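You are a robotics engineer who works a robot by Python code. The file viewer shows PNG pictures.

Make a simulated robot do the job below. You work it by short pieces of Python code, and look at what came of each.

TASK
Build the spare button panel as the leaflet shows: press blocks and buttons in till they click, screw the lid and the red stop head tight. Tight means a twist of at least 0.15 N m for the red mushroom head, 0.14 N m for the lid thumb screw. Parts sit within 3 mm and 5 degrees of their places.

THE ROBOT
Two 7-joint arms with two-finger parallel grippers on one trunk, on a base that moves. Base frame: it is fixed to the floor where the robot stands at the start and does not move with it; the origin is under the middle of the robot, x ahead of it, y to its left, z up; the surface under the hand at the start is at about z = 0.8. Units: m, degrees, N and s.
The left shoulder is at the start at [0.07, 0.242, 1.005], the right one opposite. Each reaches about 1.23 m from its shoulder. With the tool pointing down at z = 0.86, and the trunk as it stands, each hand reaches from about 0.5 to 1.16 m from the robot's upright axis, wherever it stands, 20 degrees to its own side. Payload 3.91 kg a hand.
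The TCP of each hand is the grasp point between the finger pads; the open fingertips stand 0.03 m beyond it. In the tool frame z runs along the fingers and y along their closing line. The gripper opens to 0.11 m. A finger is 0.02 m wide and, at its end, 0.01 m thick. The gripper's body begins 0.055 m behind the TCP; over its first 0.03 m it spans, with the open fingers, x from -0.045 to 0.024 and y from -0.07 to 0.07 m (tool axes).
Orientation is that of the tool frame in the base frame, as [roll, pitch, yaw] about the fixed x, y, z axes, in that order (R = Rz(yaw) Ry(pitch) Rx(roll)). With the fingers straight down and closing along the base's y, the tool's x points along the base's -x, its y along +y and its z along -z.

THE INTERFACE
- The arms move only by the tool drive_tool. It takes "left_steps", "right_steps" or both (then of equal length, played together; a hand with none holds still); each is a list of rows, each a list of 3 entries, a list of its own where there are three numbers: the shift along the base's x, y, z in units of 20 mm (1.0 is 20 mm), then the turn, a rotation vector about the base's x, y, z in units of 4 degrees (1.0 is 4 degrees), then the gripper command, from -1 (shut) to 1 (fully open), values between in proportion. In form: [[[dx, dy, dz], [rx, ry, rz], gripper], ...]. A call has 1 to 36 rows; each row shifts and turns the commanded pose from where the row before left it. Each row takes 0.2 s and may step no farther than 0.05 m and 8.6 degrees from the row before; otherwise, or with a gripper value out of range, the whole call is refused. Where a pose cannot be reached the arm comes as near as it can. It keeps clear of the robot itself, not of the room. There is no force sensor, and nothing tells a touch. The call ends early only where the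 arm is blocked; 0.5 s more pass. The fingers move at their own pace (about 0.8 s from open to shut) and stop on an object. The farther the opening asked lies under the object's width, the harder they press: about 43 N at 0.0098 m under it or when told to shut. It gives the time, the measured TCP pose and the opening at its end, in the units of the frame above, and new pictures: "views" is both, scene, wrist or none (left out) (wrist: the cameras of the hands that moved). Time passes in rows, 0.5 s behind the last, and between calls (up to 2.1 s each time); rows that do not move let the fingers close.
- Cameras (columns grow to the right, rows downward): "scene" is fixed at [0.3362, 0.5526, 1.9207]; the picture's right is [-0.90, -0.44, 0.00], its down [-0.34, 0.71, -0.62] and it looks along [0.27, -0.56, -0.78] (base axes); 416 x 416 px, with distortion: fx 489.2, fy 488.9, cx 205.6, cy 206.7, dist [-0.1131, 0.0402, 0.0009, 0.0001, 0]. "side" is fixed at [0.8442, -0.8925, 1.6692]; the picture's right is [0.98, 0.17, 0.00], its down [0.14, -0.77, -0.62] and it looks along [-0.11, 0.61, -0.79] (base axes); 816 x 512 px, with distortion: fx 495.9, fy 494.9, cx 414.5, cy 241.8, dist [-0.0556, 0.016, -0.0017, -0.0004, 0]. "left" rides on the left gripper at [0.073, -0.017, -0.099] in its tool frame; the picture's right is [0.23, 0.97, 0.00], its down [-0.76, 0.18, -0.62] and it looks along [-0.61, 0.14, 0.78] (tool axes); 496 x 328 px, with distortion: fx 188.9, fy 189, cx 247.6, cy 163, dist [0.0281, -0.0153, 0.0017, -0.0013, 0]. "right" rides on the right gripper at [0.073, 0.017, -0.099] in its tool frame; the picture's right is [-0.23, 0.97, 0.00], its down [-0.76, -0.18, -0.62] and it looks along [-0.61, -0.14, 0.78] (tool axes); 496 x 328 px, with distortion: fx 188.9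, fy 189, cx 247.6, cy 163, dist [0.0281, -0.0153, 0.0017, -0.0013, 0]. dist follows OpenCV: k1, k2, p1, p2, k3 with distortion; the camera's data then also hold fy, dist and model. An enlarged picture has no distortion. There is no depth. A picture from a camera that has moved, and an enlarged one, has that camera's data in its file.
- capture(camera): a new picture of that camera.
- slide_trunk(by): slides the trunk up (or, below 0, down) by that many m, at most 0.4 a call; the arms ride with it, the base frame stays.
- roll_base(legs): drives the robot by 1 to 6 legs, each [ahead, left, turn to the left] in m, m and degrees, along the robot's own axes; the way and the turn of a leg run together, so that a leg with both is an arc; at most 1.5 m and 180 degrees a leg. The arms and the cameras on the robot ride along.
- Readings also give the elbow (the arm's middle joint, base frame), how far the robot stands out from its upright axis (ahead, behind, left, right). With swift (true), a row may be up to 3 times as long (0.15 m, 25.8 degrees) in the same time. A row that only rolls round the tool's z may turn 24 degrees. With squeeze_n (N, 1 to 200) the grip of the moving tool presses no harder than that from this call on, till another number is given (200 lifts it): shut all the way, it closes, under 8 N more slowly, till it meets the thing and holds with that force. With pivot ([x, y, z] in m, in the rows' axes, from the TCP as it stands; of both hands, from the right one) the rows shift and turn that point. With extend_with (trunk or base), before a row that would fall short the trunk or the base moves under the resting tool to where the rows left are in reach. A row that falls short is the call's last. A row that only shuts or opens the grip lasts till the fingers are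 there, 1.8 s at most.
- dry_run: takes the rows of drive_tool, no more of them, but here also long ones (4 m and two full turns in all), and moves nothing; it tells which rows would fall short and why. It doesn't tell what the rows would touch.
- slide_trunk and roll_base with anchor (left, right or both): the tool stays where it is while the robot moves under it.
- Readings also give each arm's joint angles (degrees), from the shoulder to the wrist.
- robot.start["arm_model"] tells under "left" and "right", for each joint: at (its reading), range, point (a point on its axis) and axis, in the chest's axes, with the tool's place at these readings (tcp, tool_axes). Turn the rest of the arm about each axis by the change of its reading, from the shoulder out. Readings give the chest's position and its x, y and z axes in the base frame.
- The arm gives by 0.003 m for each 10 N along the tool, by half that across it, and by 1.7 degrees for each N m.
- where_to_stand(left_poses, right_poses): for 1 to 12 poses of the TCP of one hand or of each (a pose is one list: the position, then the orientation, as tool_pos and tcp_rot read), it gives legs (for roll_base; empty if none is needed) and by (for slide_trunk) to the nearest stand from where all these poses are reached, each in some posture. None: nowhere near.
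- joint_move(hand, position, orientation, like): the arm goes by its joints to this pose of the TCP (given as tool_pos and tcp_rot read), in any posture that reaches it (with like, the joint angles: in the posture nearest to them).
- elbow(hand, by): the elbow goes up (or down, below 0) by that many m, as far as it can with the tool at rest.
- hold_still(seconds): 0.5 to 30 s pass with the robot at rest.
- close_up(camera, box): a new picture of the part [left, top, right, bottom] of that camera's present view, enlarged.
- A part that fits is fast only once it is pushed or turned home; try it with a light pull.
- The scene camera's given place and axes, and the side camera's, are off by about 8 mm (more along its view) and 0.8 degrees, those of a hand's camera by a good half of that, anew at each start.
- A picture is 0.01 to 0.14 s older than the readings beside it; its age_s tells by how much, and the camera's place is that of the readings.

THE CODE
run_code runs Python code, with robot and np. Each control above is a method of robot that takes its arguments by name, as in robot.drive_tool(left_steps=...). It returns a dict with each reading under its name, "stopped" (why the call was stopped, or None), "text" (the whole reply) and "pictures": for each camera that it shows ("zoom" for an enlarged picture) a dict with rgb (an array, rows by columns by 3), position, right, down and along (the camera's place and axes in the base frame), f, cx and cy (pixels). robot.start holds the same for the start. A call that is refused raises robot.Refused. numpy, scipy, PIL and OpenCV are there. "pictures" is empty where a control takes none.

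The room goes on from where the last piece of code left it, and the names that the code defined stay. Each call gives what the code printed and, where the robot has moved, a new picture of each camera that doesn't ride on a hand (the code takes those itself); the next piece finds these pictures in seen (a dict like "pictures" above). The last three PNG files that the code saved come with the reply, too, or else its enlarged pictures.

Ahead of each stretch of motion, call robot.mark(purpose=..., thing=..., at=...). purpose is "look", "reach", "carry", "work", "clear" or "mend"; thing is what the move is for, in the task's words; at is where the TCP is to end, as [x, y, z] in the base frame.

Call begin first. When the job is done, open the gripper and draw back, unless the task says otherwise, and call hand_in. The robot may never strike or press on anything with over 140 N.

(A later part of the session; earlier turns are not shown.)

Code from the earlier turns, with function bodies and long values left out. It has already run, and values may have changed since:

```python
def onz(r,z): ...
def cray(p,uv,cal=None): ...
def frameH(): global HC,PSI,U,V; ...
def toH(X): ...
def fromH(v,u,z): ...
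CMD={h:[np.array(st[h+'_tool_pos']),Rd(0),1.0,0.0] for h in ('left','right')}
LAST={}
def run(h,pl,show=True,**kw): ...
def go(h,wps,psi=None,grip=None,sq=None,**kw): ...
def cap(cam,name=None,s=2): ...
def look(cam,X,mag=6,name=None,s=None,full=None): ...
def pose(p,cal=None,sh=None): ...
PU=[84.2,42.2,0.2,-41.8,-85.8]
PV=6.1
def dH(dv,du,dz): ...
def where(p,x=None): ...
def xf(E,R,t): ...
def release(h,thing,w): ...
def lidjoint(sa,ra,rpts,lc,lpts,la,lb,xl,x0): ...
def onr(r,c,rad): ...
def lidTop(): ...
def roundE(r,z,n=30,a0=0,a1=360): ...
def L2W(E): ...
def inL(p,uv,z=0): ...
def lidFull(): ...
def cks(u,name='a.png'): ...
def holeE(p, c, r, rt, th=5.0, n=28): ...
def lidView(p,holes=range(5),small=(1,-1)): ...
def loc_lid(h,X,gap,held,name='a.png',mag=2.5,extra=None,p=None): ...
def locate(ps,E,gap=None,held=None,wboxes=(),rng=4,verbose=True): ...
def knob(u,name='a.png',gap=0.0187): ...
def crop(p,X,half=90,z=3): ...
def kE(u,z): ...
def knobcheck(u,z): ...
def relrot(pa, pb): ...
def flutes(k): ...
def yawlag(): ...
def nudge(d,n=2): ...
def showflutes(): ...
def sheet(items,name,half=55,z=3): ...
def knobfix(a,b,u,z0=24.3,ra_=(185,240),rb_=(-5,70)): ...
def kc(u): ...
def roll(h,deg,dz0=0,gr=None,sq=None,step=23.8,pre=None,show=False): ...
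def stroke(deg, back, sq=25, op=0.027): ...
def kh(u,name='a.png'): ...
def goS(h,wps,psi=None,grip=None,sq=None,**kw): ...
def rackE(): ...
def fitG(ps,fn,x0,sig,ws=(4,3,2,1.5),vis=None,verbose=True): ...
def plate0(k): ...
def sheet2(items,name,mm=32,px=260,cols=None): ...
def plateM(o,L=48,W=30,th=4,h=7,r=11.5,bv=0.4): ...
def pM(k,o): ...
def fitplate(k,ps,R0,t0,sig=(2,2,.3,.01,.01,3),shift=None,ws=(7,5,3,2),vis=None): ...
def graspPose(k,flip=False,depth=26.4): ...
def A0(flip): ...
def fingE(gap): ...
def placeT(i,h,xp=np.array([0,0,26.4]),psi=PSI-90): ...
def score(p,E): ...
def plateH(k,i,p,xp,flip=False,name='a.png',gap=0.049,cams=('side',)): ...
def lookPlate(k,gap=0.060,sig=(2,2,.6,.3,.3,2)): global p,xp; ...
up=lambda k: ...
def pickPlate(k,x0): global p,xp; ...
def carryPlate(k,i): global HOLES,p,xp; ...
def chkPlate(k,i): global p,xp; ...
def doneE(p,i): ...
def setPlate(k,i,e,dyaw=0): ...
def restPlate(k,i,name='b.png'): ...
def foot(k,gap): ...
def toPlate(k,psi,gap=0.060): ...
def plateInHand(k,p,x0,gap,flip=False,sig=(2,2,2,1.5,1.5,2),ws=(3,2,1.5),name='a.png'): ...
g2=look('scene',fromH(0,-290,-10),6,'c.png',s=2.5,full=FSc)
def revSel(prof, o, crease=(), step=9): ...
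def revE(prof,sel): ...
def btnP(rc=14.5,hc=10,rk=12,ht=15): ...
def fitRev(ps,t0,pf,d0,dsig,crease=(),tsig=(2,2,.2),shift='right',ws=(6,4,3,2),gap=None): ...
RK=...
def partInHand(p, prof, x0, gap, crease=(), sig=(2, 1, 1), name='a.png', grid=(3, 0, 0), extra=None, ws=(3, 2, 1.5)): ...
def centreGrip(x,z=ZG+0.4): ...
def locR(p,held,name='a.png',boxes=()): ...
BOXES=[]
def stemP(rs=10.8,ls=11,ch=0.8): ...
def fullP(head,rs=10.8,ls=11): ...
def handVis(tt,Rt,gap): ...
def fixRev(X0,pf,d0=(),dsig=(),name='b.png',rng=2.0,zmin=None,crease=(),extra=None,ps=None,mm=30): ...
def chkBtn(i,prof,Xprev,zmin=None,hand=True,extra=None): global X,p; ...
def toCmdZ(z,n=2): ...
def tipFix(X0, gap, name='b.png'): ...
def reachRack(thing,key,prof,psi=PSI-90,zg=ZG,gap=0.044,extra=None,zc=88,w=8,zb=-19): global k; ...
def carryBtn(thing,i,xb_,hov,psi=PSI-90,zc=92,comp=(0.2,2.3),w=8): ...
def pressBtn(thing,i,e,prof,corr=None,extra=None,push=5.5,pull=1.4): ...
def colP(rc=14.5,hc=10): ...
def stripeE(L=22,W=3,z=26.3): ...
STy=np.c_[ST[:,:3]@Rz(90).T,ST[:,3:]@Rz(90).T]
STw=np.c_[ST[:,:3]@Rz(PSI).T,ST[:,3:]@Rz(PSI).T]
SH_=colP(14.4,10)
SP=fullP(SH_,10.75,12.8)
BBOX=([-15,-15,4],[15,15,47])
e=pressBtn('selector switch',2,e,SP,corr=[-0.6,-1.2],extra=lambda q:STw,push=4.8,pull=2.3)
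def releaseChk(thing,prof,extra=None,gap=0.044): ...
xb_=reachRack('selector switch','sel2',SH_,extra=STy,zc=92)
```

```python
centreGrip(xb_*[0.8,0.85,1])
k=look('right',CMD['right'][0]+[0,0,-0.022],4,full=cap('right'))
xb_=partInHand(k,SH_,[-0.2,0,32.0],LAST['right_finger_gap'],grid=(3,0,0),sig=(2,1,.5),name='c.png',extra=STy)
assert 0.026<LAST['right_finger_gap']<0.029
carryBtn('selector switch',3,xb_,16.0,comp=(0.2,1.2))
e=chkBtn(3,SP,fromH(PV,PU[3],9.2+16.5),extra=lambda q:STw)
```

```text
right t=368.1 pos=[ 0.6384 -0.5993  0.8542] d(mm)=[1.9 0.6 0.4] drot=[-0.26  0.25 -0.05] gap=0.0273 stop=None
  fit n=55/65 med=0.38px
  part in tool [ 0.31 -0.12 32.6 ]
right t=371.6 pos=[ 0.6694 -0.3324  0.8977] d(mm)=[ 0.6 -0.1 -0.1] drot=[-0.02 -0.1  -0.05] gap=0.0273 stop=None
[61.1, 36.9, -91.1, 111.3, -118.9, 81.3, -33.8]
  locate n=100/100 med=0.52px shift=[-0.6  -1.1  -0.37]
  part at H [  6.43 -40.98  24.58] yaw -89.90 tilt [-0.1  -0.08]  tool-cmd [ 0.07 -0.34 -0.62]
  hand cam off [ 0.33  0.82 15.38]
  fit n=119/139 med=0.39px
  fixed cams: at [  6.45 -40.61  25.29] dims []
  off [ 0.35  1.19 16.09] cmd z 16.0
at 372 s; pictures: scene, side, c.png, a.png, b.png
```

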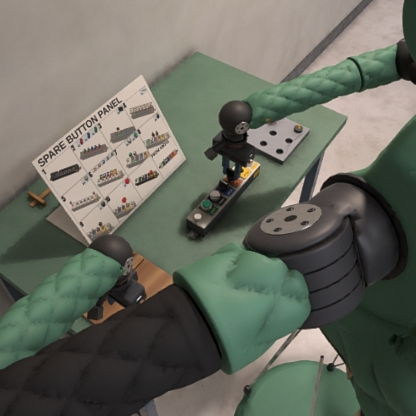

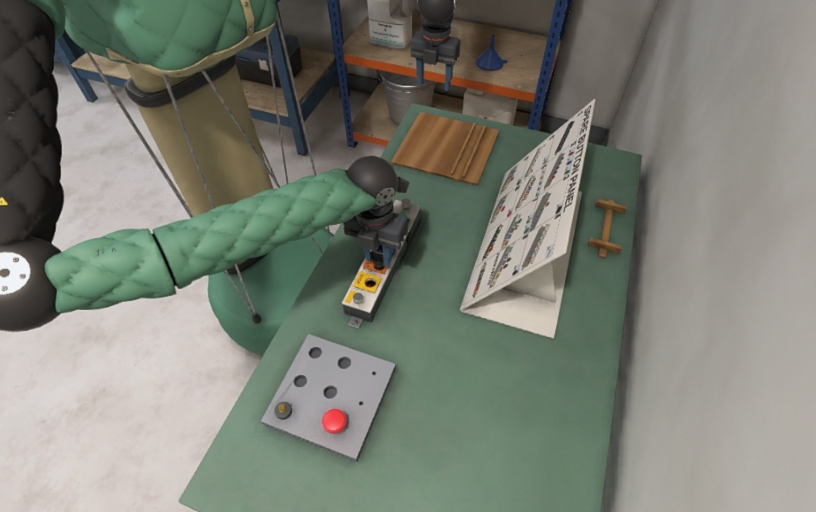

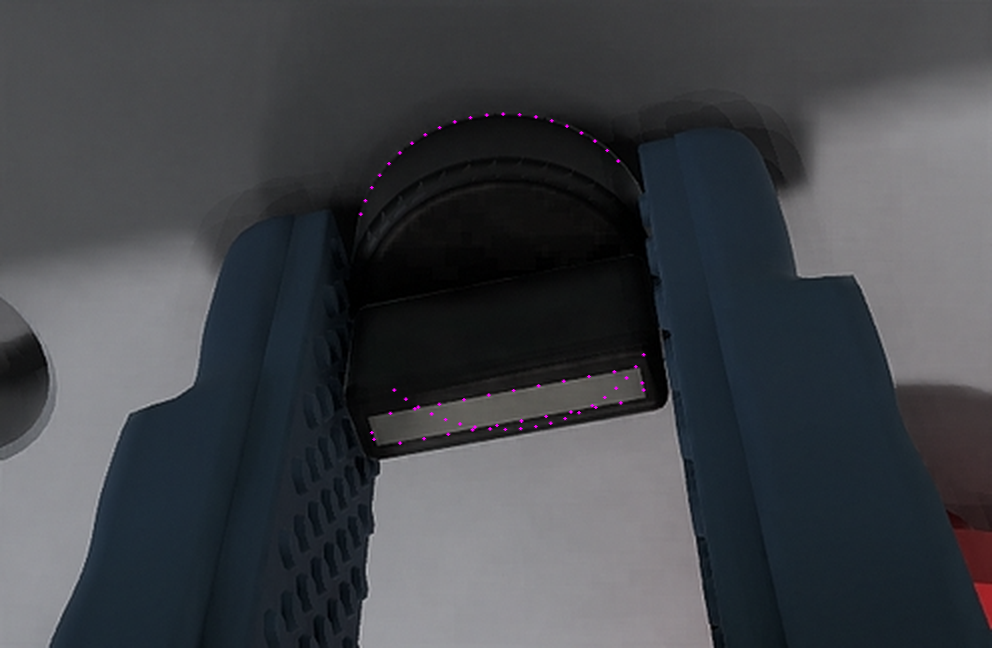

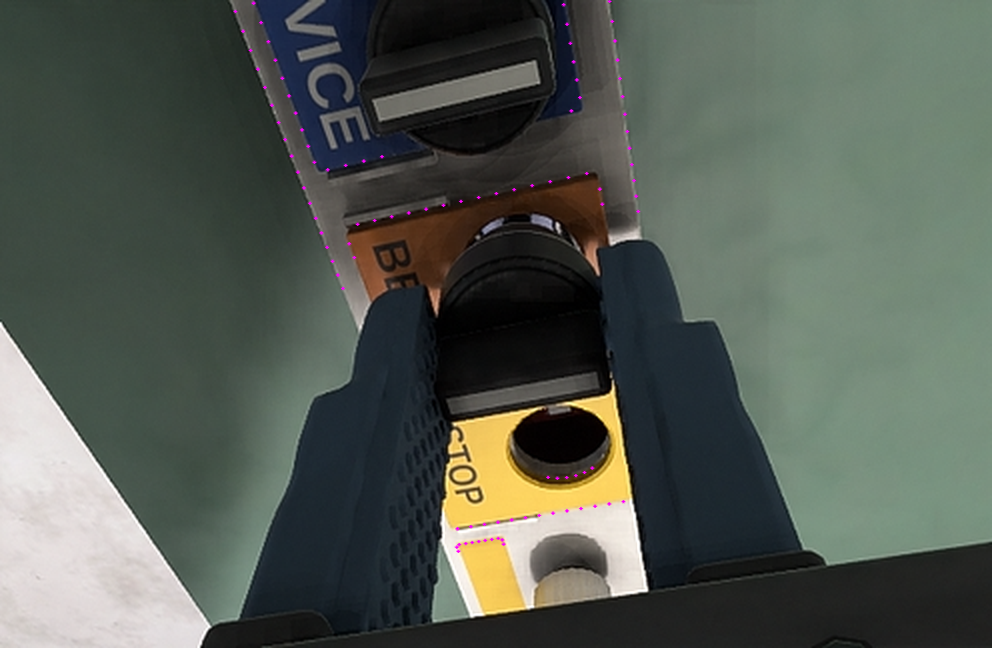

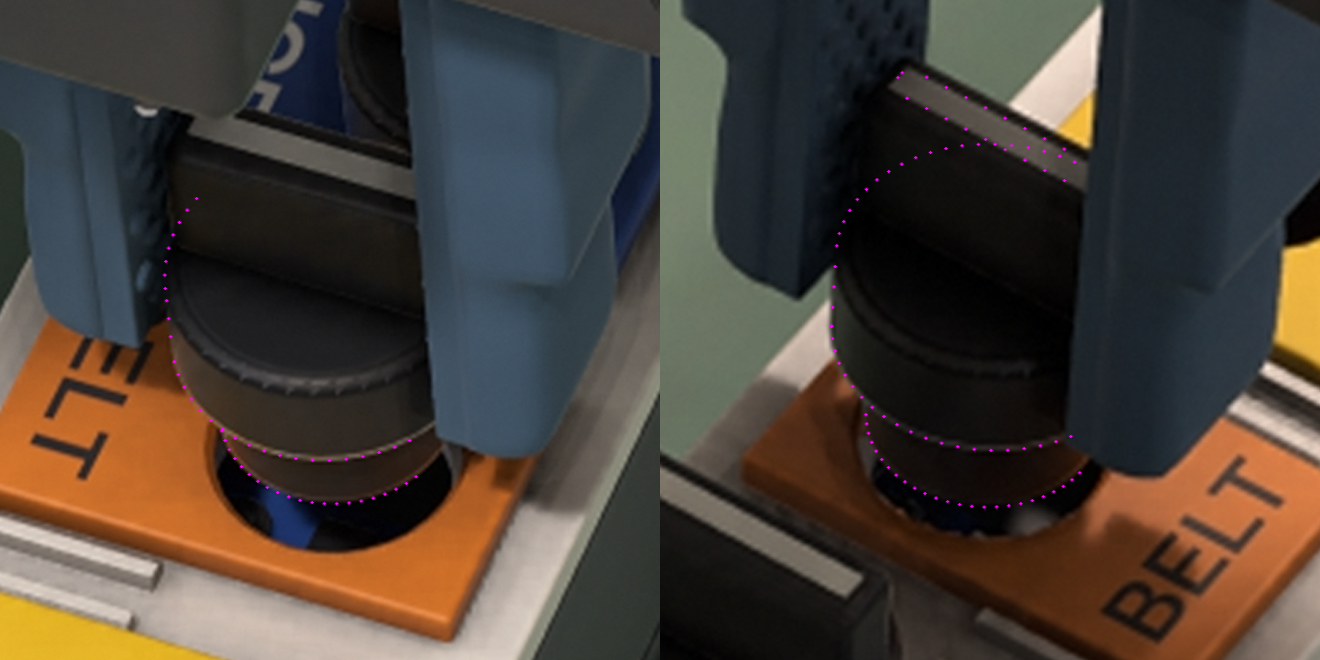

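```python
e=pressBtn('selector switch',3,e,SP,corr=[-0.35,-0.8],extra=lambda q:STw,push=5.5,pull=1.3)
if abs(e[2])<0.45: releaseChk('selector switch',SH_,STy)
```

```text
right t=373.5 pos=[ 0.6694 -0.3336  0.8821] d(mm)=[ 1.  -0.6  5.9] drot=[-0.1   0.02 -0.05] gap=0.0273 stop=None
  fit n=77/91 med=0.43px
  fixed cams: at [  5.89 -42.18   9.48] dims []
  off [-0.21 -0.38  0.28] cmd z -5.59
right t=374.3 pos=[ 0.6694 -0.3336  0.8821] d(mm)=[ 1.  -0.6 -0.9] drot=[-0.1   0.02 -0.05] gap=0.0273 stop=None
  fit n=74/91 med=0.36px
  fixed cams: at [  5.92 -42.18   9.49] dims []
  off [-0.18 -0.38  0.29] cmd z 1.21
rise 0.01
  fit n=54/66 med=0.41px
  part in tool [ 0.39  0.02 32.6 ]
right t=375.0 pos=[ 0.6698 -0.3321  0.8824] d(mm)=[ 1.4  0.9 -0.6] drot=[ 0.    0.   -0.05] gap=0.0443 stop=None
  fit n=74/88 med=0.27px
  part in tool [ 0.07 -0.24 33.27]
spring [-0.32 -0.26  0.67]
at 375 s; pictures: scene, side, b.png, a.png
```

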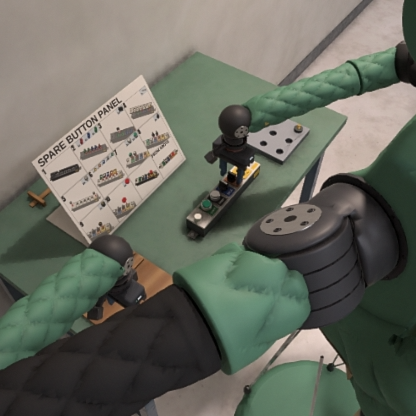

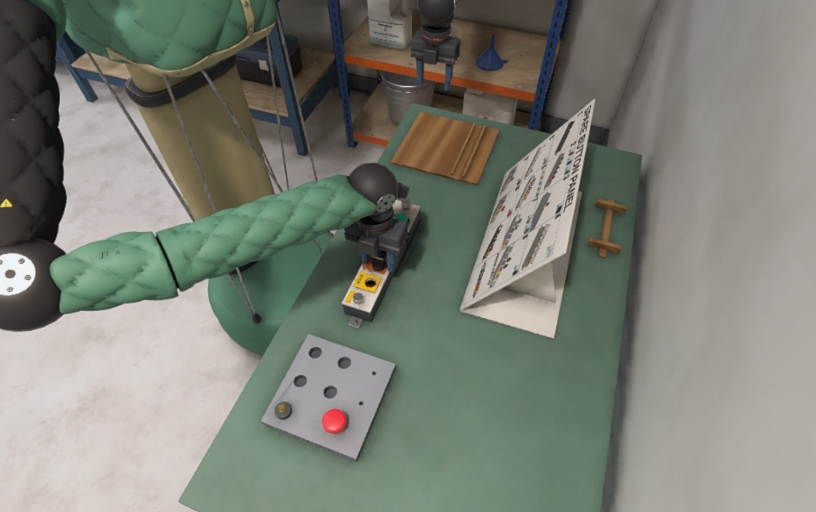

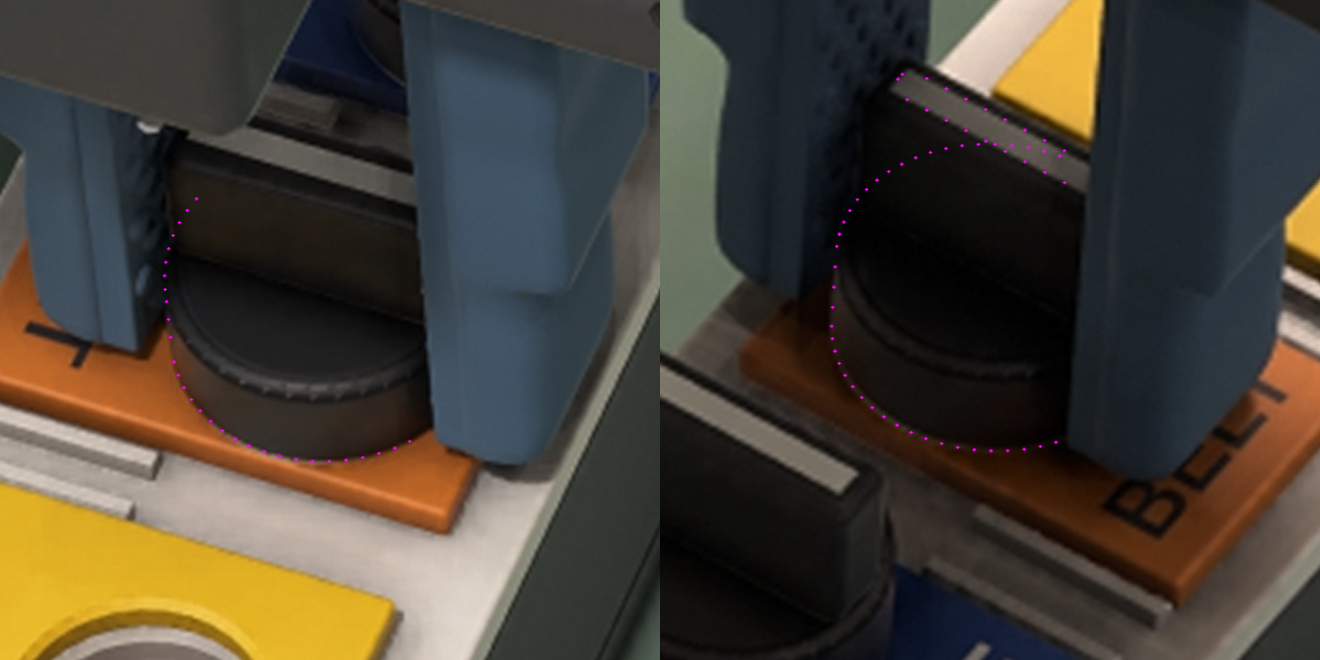

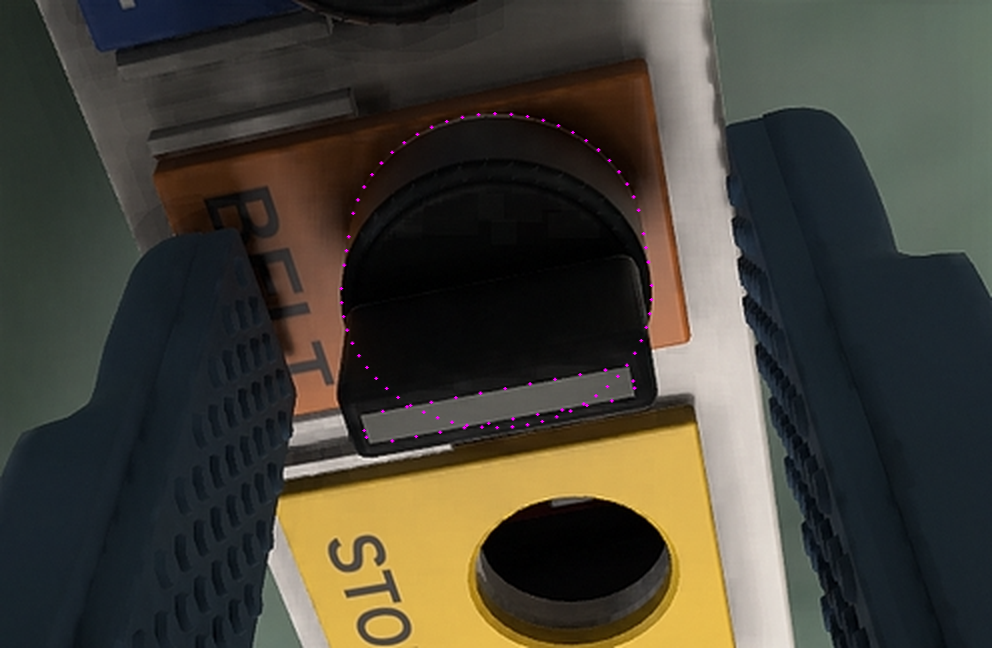

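```python
BOXES.append(([PV-14,PU[3]-14,9],[PV+14,PU[3]+14,19])); BOXES.append(([PV-14,PU[3]-4,9],[PV+14,PU[3]+4,36]))
FS=cap('side'); FSc=cap('scene')
def esP(rc=14.5,hc=10,rs=6,ht=22.7): return [(0,0),(rc,0),(rc,hc-0.8),(rc-0.8,hc),(rs,hc),(rs,ht-1),(rs-1,ht),(0,ht)]
B=fromH(*RK['estop'],-19); ps=[look('side',B+[0,0,0.012],12,full=FS),look('scene',B+[0,0,0.012],12,full=FSc)]
t,ED,it=fitRev(ps,B,esP,[14.5,10,6,22.7],[.7,1,.7,1],crease=(4,),ws=(5,3,2,1.5))
B=fromH(*RK['red'],-19); psR=[look('side',B+[0,0,0.015],12,full=FS),look('scene',B+[0,0,0.015],12,full=FSc)]
it+=[(q,B+[0,0,0.015],None) for q in psR]
sheet2(it,'a.png',28,300,2)
```

```text
fit n=158/175 med=0.37px
  at [ -40.41 -370.78  -18.74] shift [ 0. -0. -0.] dims [14.3  11.65  5.83 22.76]
at 375 s; pictures: a.png
```

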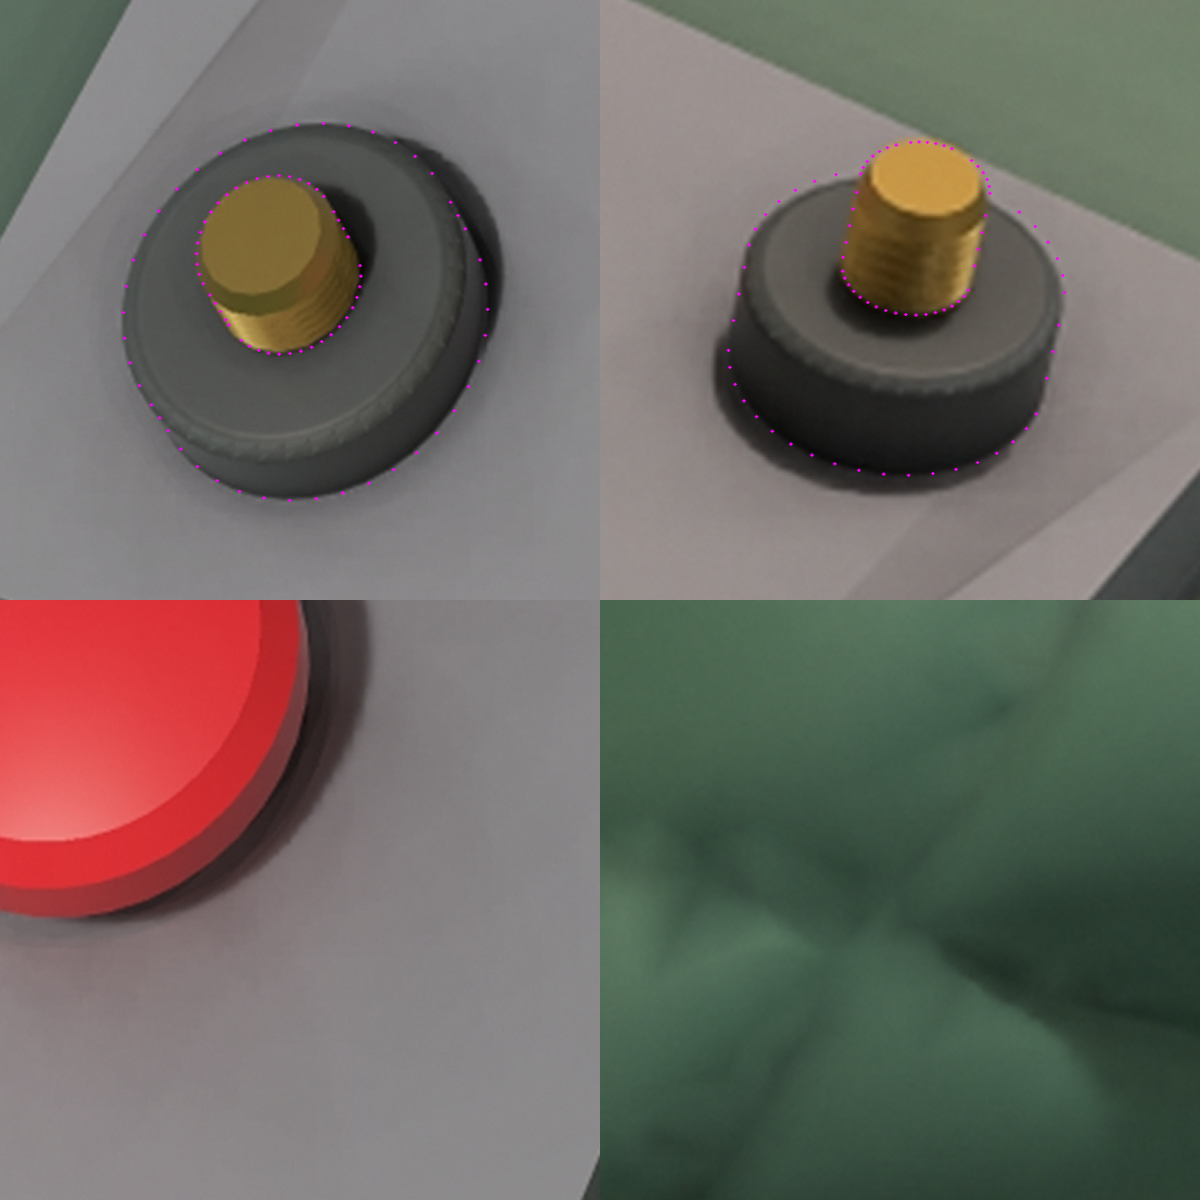

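```python
s_=look('side',onz(cray(FS,(334*2,420*2)),HC[2]+0.005),12,'a.png',full=FS)
Xr=onz(cray(FS,(334.5*2,420.5*2)),HC[2]+0.005); print(toH(Xr))
print(toH(onz(cray(g2,(472,195)),HC[2]+0.005)), toH(onz(cray(g2,(463,285)),HC[2]-0.019)))
def rdP(rn=10,hn=14,rh=20,h1=20,rt=17,h2=23,h3=25): return [(0,0),(rn,0),(rn,hn),(rh,hn),(rh,h1),(rt,h2),(rt*0.6,h2+(h3-h2)*0.66),(0,h3)]
B=onz(cray(g2,(463,285)),HC[2]-0.019)
sheet2([(q,B+[0,0,0.012],xf(revE(rdP(),revSel(rdP(),(pose(q)[1]-B)*1000,(4,5))),np.eye(3),B)) for q in (s_,g2)],'b.png',32,350)
```

```text
[  54.4237 -360.1567    5.    ]
[  54.7229 -360.9143    5.    ] [  52.5001 -358.6603  -19.    ]
at 375 s; pictures: a.png, b.png
```

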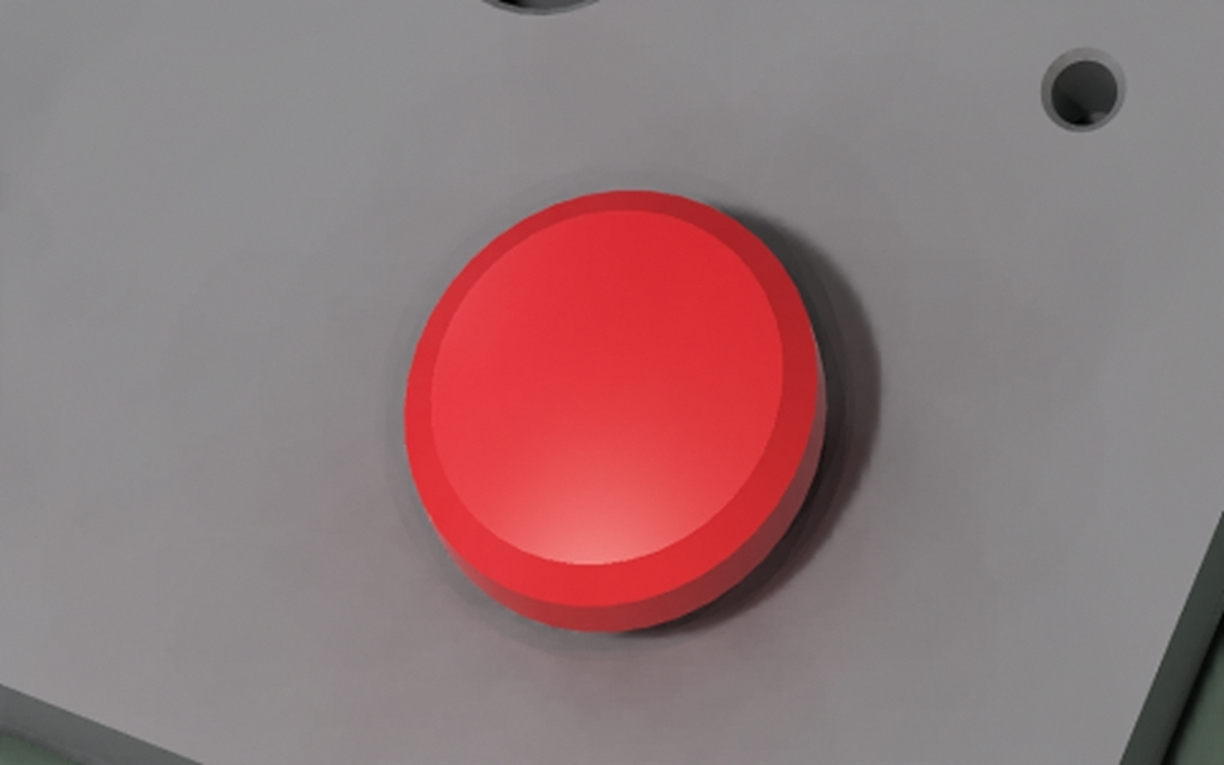

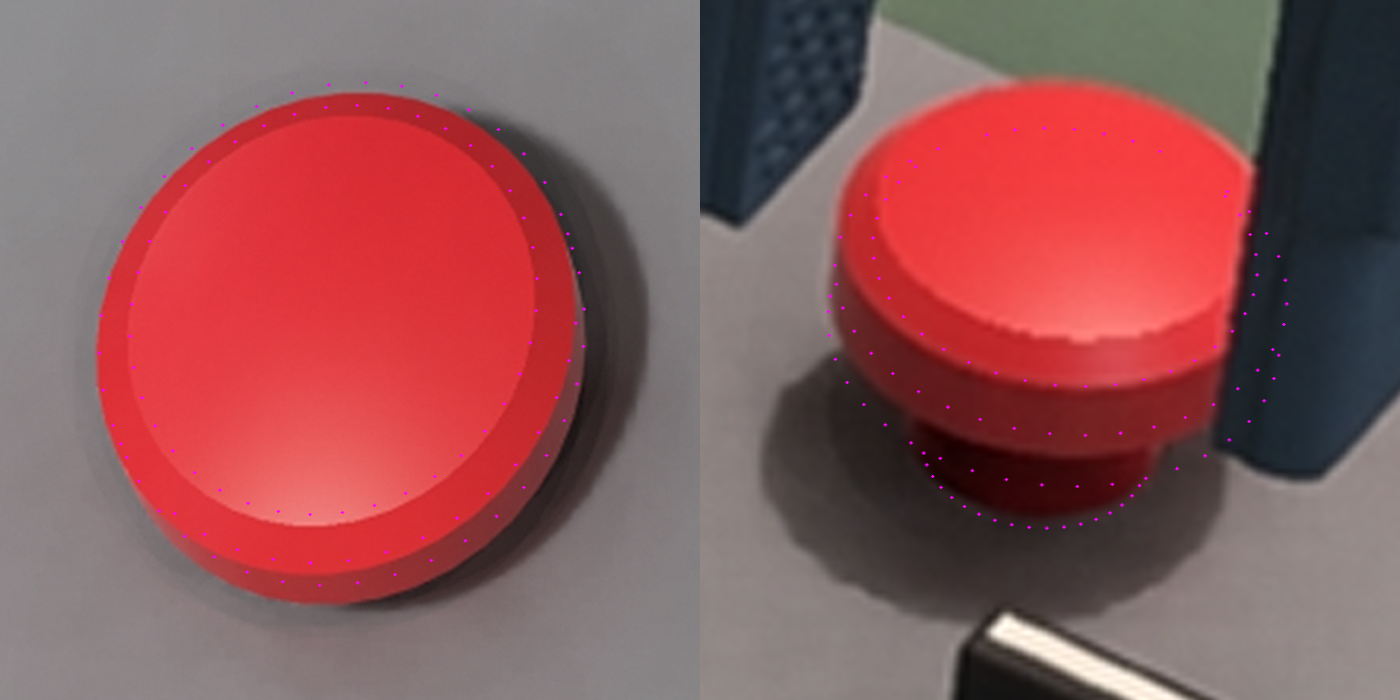

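```python
def rdP(rn=11,hn=16,rh=20,h1=24,rt=17,h2=27): return [(0,0),(rn,0),(rn,hn),(rh,hn),(rh,h1),(rt,h2),(0,h2+0.01)]
B=fromH(54.3,-361.8,-19)
t,RD,it=fitRev([s_,g2],B,rdP,[11,16,20,24,17,27],[1,2,1,2,1,2],crease=(4,5),tsig=(2,2,.1),ws=(8,6,4,3,2))
sheet2(it,'b.png',34,350); RK['red']=tuple(toH(t)[:2]); RK['estop']=(-40.4,-370.7)
```

```text
fit n=204/213 med=0.13px
  at [  53.63 -360.43  -19.  ] shift [-0. -0.  0.] dims [10.72 15.47 19.92 23.45 16.94 26.54]
at 375 s; pictures: b.png
```

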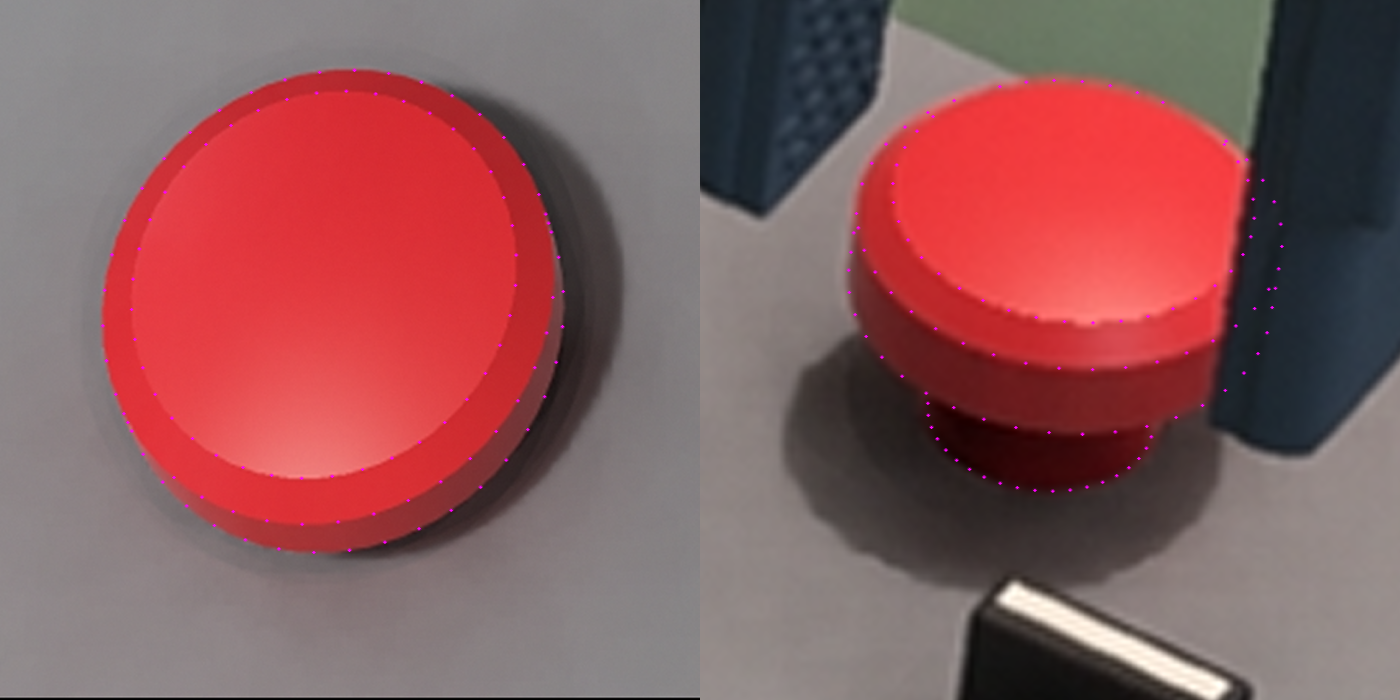

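```python
EH=esP(14.4,11.4,5.9,22.8); EP=fullP(EH,10.75,12.8)
xb_=reachRack('emergency stop body','estop',EH,zc=92)
```

```text
right t=378.1 pos=[ 0.5675 -0.6486  0.8532] d(mm)=[ 0.1 -0.4 -0.1] drot=[ 0.    0.   -0.05] gap=0.0443 stop=None
[60.2, 59.1, -90.3, 100.0, -110.9, 67.5, -65.5]
  predicted [-1.46 -0.56 31.43]
  fit n=90/107 med=0.43px
  part in tool [-0.89  0.07 33.48]
at 378 s; pictures: scene, side, a.png
```

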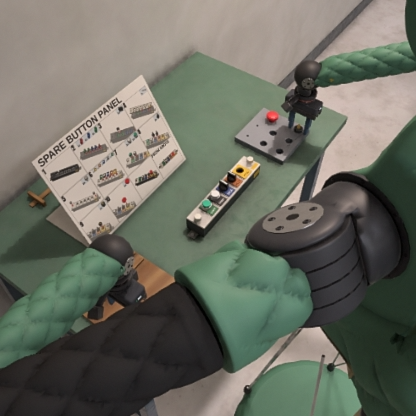

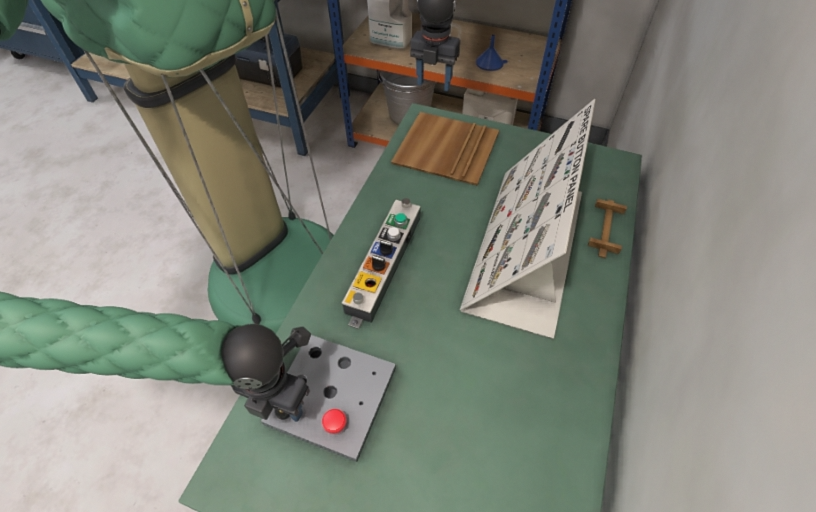

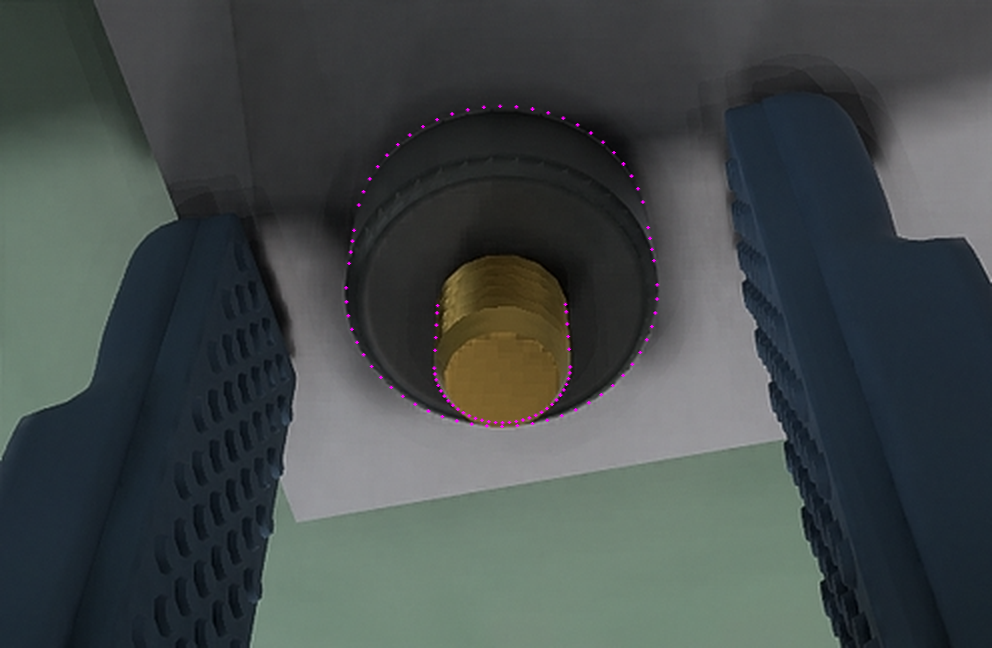

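```python
EH=esP(14.4,11.0,5.9,23.0); EP=fullP(EH,10.75,12.8)
centreGrip(np.array([-0.8,0,32.6]))
k=look('right',CMD['right'][0]+[0,0,-0.022],4,full=cap('right'))
xb_=partInHand(k,EH,[0,0,32.3],LAST['right_finger_gap'],grid=(3,0,0),sig=(2,1,.5),name='c.png',crease=(4,))
assert 0.026<LAST['right_finger_gap']<0.029
carryBtn('emergency stop body',4,xb_,21.0,comp=(0.0,0.7))
p=look('right',fromH(0,PU[4]-5,15),2.2,full=cap('right')); locR(p,BBOX); a=where(p,np.r_[xb_/1000,0,0,0])
X,dm=fixRev(fromH(*(a+[0,0.5,0.8])),lambda ls,hc,ht:fullP(esP(14.4,hc,5.9,ht),10.75,ls),[12.8,11,23],[2,.5,.5],crease=(7,)); e=toH(X)-[PV,PU[4],9.2]; print(e)
```

```text
right t=379.0 pos=[ 0.5679 -0.6496  0.8523] d(mm)=[ 0.6 -0.6 -0.6] drot=[ 0.02  0.1  -0.05] gap=0.0273 stop=None
  fit n=86/107 med=0.55px
  part in tool [-0.79 -0.16 33.37]
right t=382.7 pos=[ 0.6636 -0.3761  0.9037] d(mm)=[ 2.3 -1.1  0.1] drot=[-0.   -0.    0.05] gap=0.0273 stop=None
[61.5, 40.6, -90.3, 111.1, -117.6, 80.2, -37.7]
  locate n=69/78 med=0.26px shift=[-0.37  0.8   0.05]
  part at H [  6.86 -84.26  30.77] yaw -89.91 tilt [-0.03 -0.22]  tool-cmd [0.63 0.84 0.57]
  fit n=149/195 med=0.39px
  fixed cams: at [  6.03 -84.89  31.25] dims [12.51 11.21 22.99]
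[-0.072   0.9066 22.0478]
at 383 s; pictures: scene, side, c.png, a.png, b.png
```

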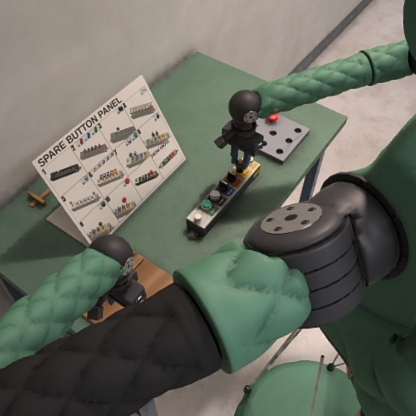

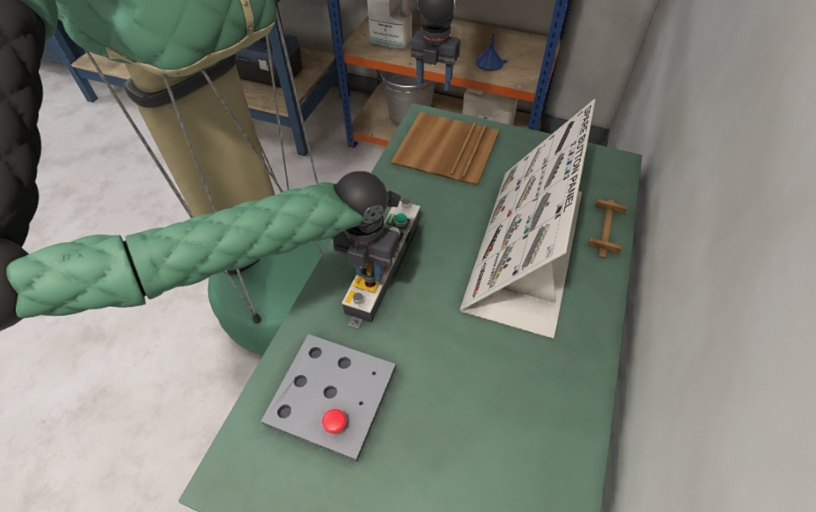

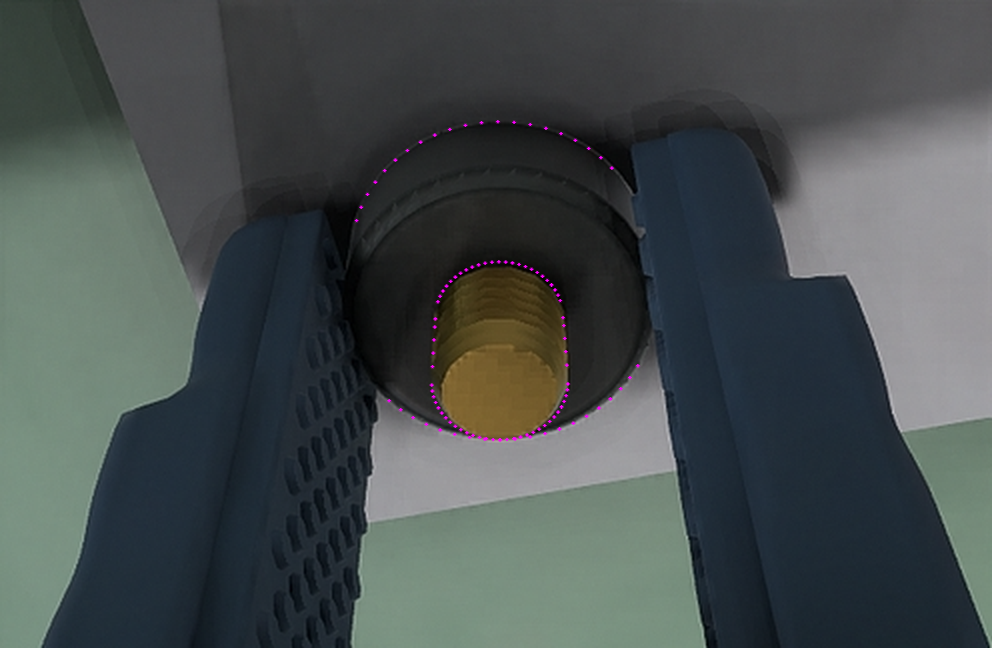

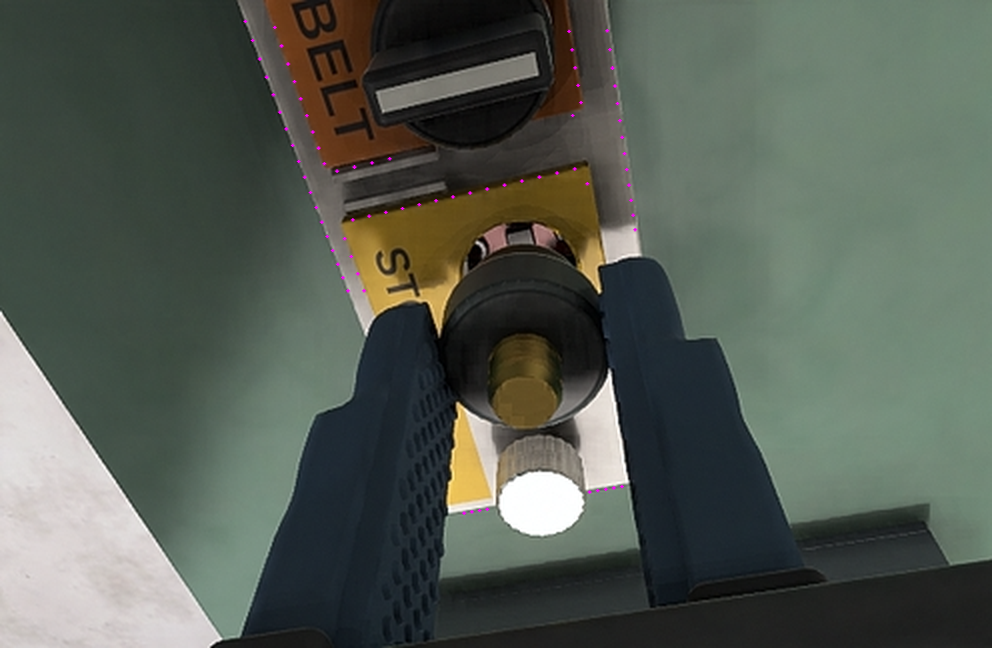

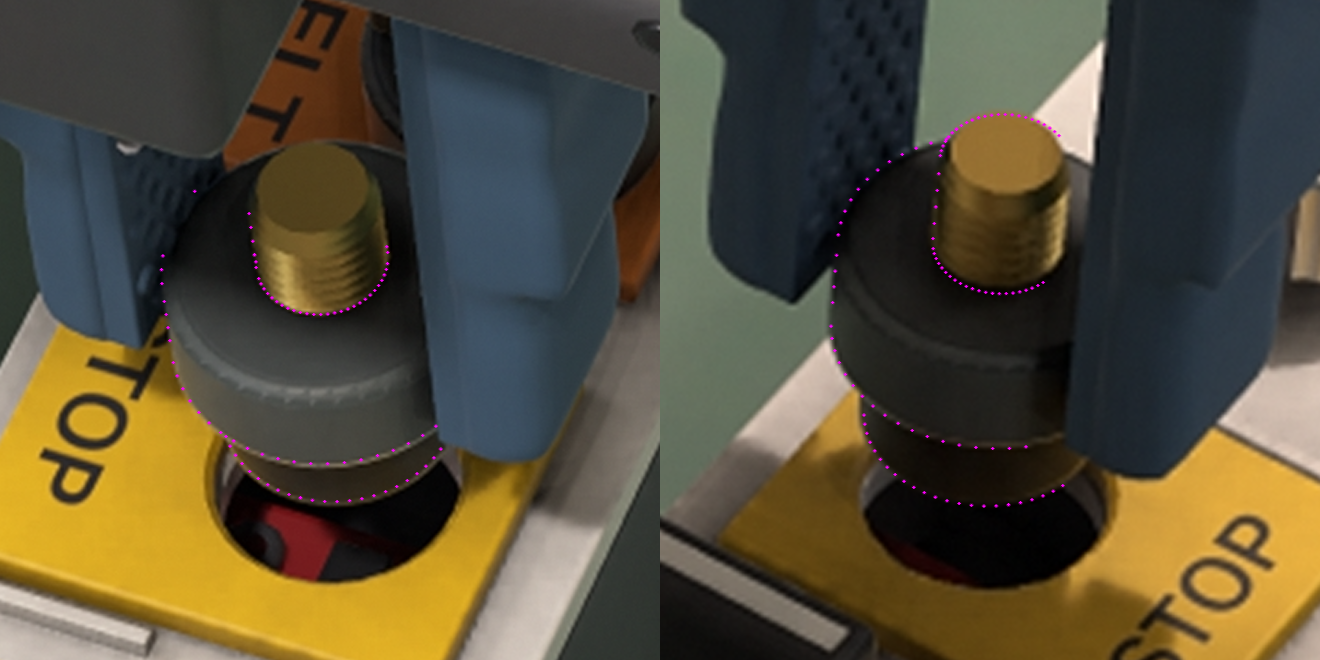

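```python
def pressBtn(thing,i,e,prof,corr=None,extra=None,push=5.5,pull=1.4):
    p0=CMD['right'][0]; c=np.array(corr); z0=e[2]
    robot.mark(purpose='work',thing=thing,at=[float(a) for a in fromH(PV,PU[i],9.2+xb_[2])])
    zs=[z0-2.0,16,12.5,9,5.5,2.5,0,-2,-4,-push]; R,g,ps=CMD['right'][1:]
    run('right',([(p0+dH(c[0],c[1],z-z0),R,g) for z in zs],ps))
    e1=chkBtn(i,prof,fromH(PV,PU[i],9.3),zmin=-0.01,hand=False,extra=extra)
    if abs(e1[2])>0.6: print('NOT SEATED'); return e1
    go('right',[CMD['right'][0]+dH(0,0,push+pull)],n=3)
    e2=chkBtn(i,prof,X,zmin=-0.01,hand=False,extra=extra); print('rise',round(e2[2]-e1[2],2)); return e2
e=pressBtn('emergency stop body',4,e,EP,corr=[-0.2,-0.7],push=5.5,pull=1.9)
```

```text
right t=384.9 pos=[ 0.6618 -0.3767  0.8816] d(mm)=[ 0.8 -1.   5.6] drot=[-0.08  0.12  0.05] gap=0.0273 stop=None
  fit n=78/100 med=0.28px
  fixed cams: at [  5.72 -86.21   9.45] dims []
  off [-0.38 -0.41  0.25] cmd z -6.55
right t=385.9 pos=[ 0.6619 -0.3767  0.8816] d(mm)=[ 0.9 -1.  -1.8] drot=[-0.08  0.12  0.05] gap=0.0273 stop=None
  fit n=85/108 med=0.38px
  fixed cams: at [  5.76 -86.22   9.48] dims []
  off [-0.34 -0.42  0.28] cmd z 0.85
rise 0.02
at 386 s; pictures: scene, side, b.png
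```

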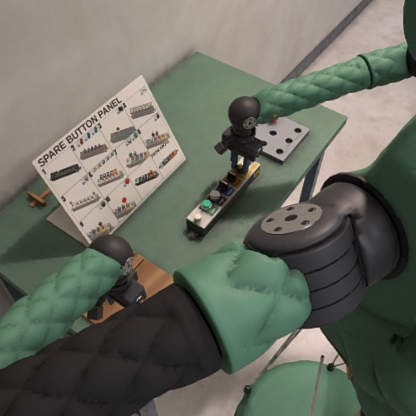

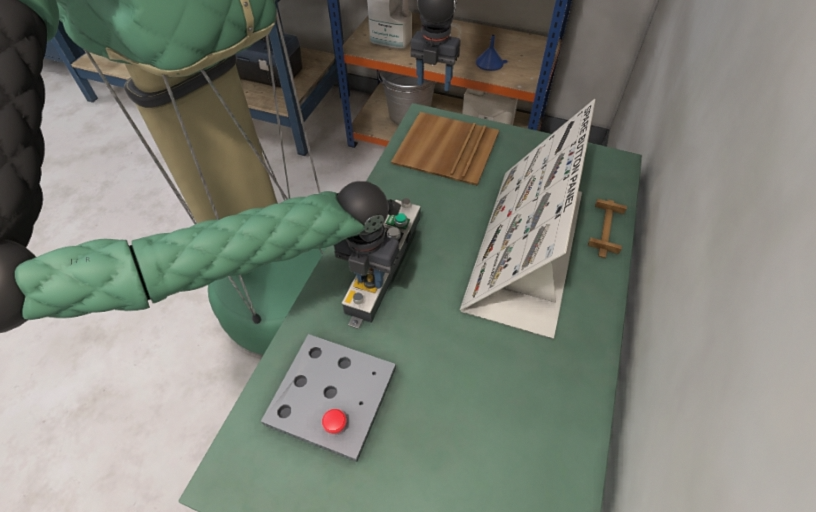

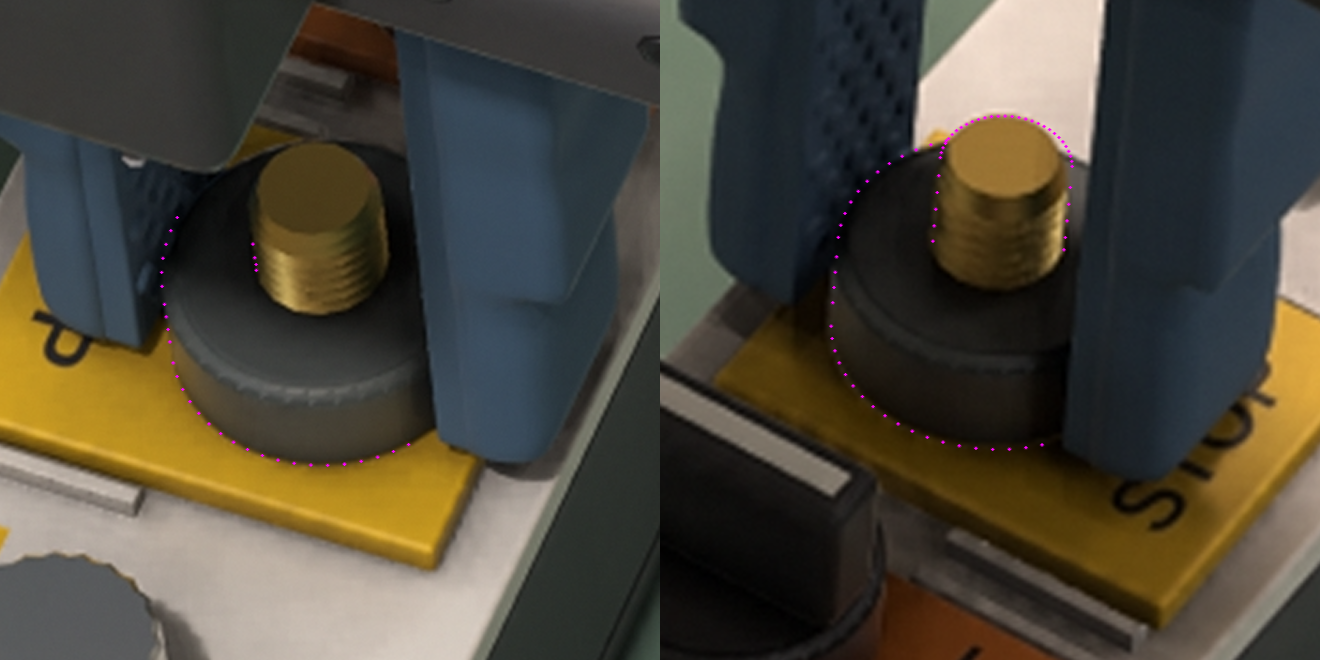

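```python
releaseChk('emergency stop body',EH)
RP=rdP(10.8,15.5,19.95,23.45,16.95,26.55); ZR=43.35
sb=look('side',fromH(PV,PU[4],22),12); cb=look('scene',fromH(PV,PU[4],22),12)
```

```text
fit n=67/82 med=0.38px
  part in tool [-0.86 -0.1  33.54]
right t=387.3 pos=[ 0.6628 -0.3773  0.8837] d(mm)=[ 1.8 -1.6  0.3] drot=[-0.06  0.21  0.05] gap=0.0446 stop=None
  fit n=93/107 med=0.34px
  part in tool [-0.14 -0.93 34.52]
spring [ 0.72 -0.83  0.98]
at 387 s; pictures: scene, side, a.png
```

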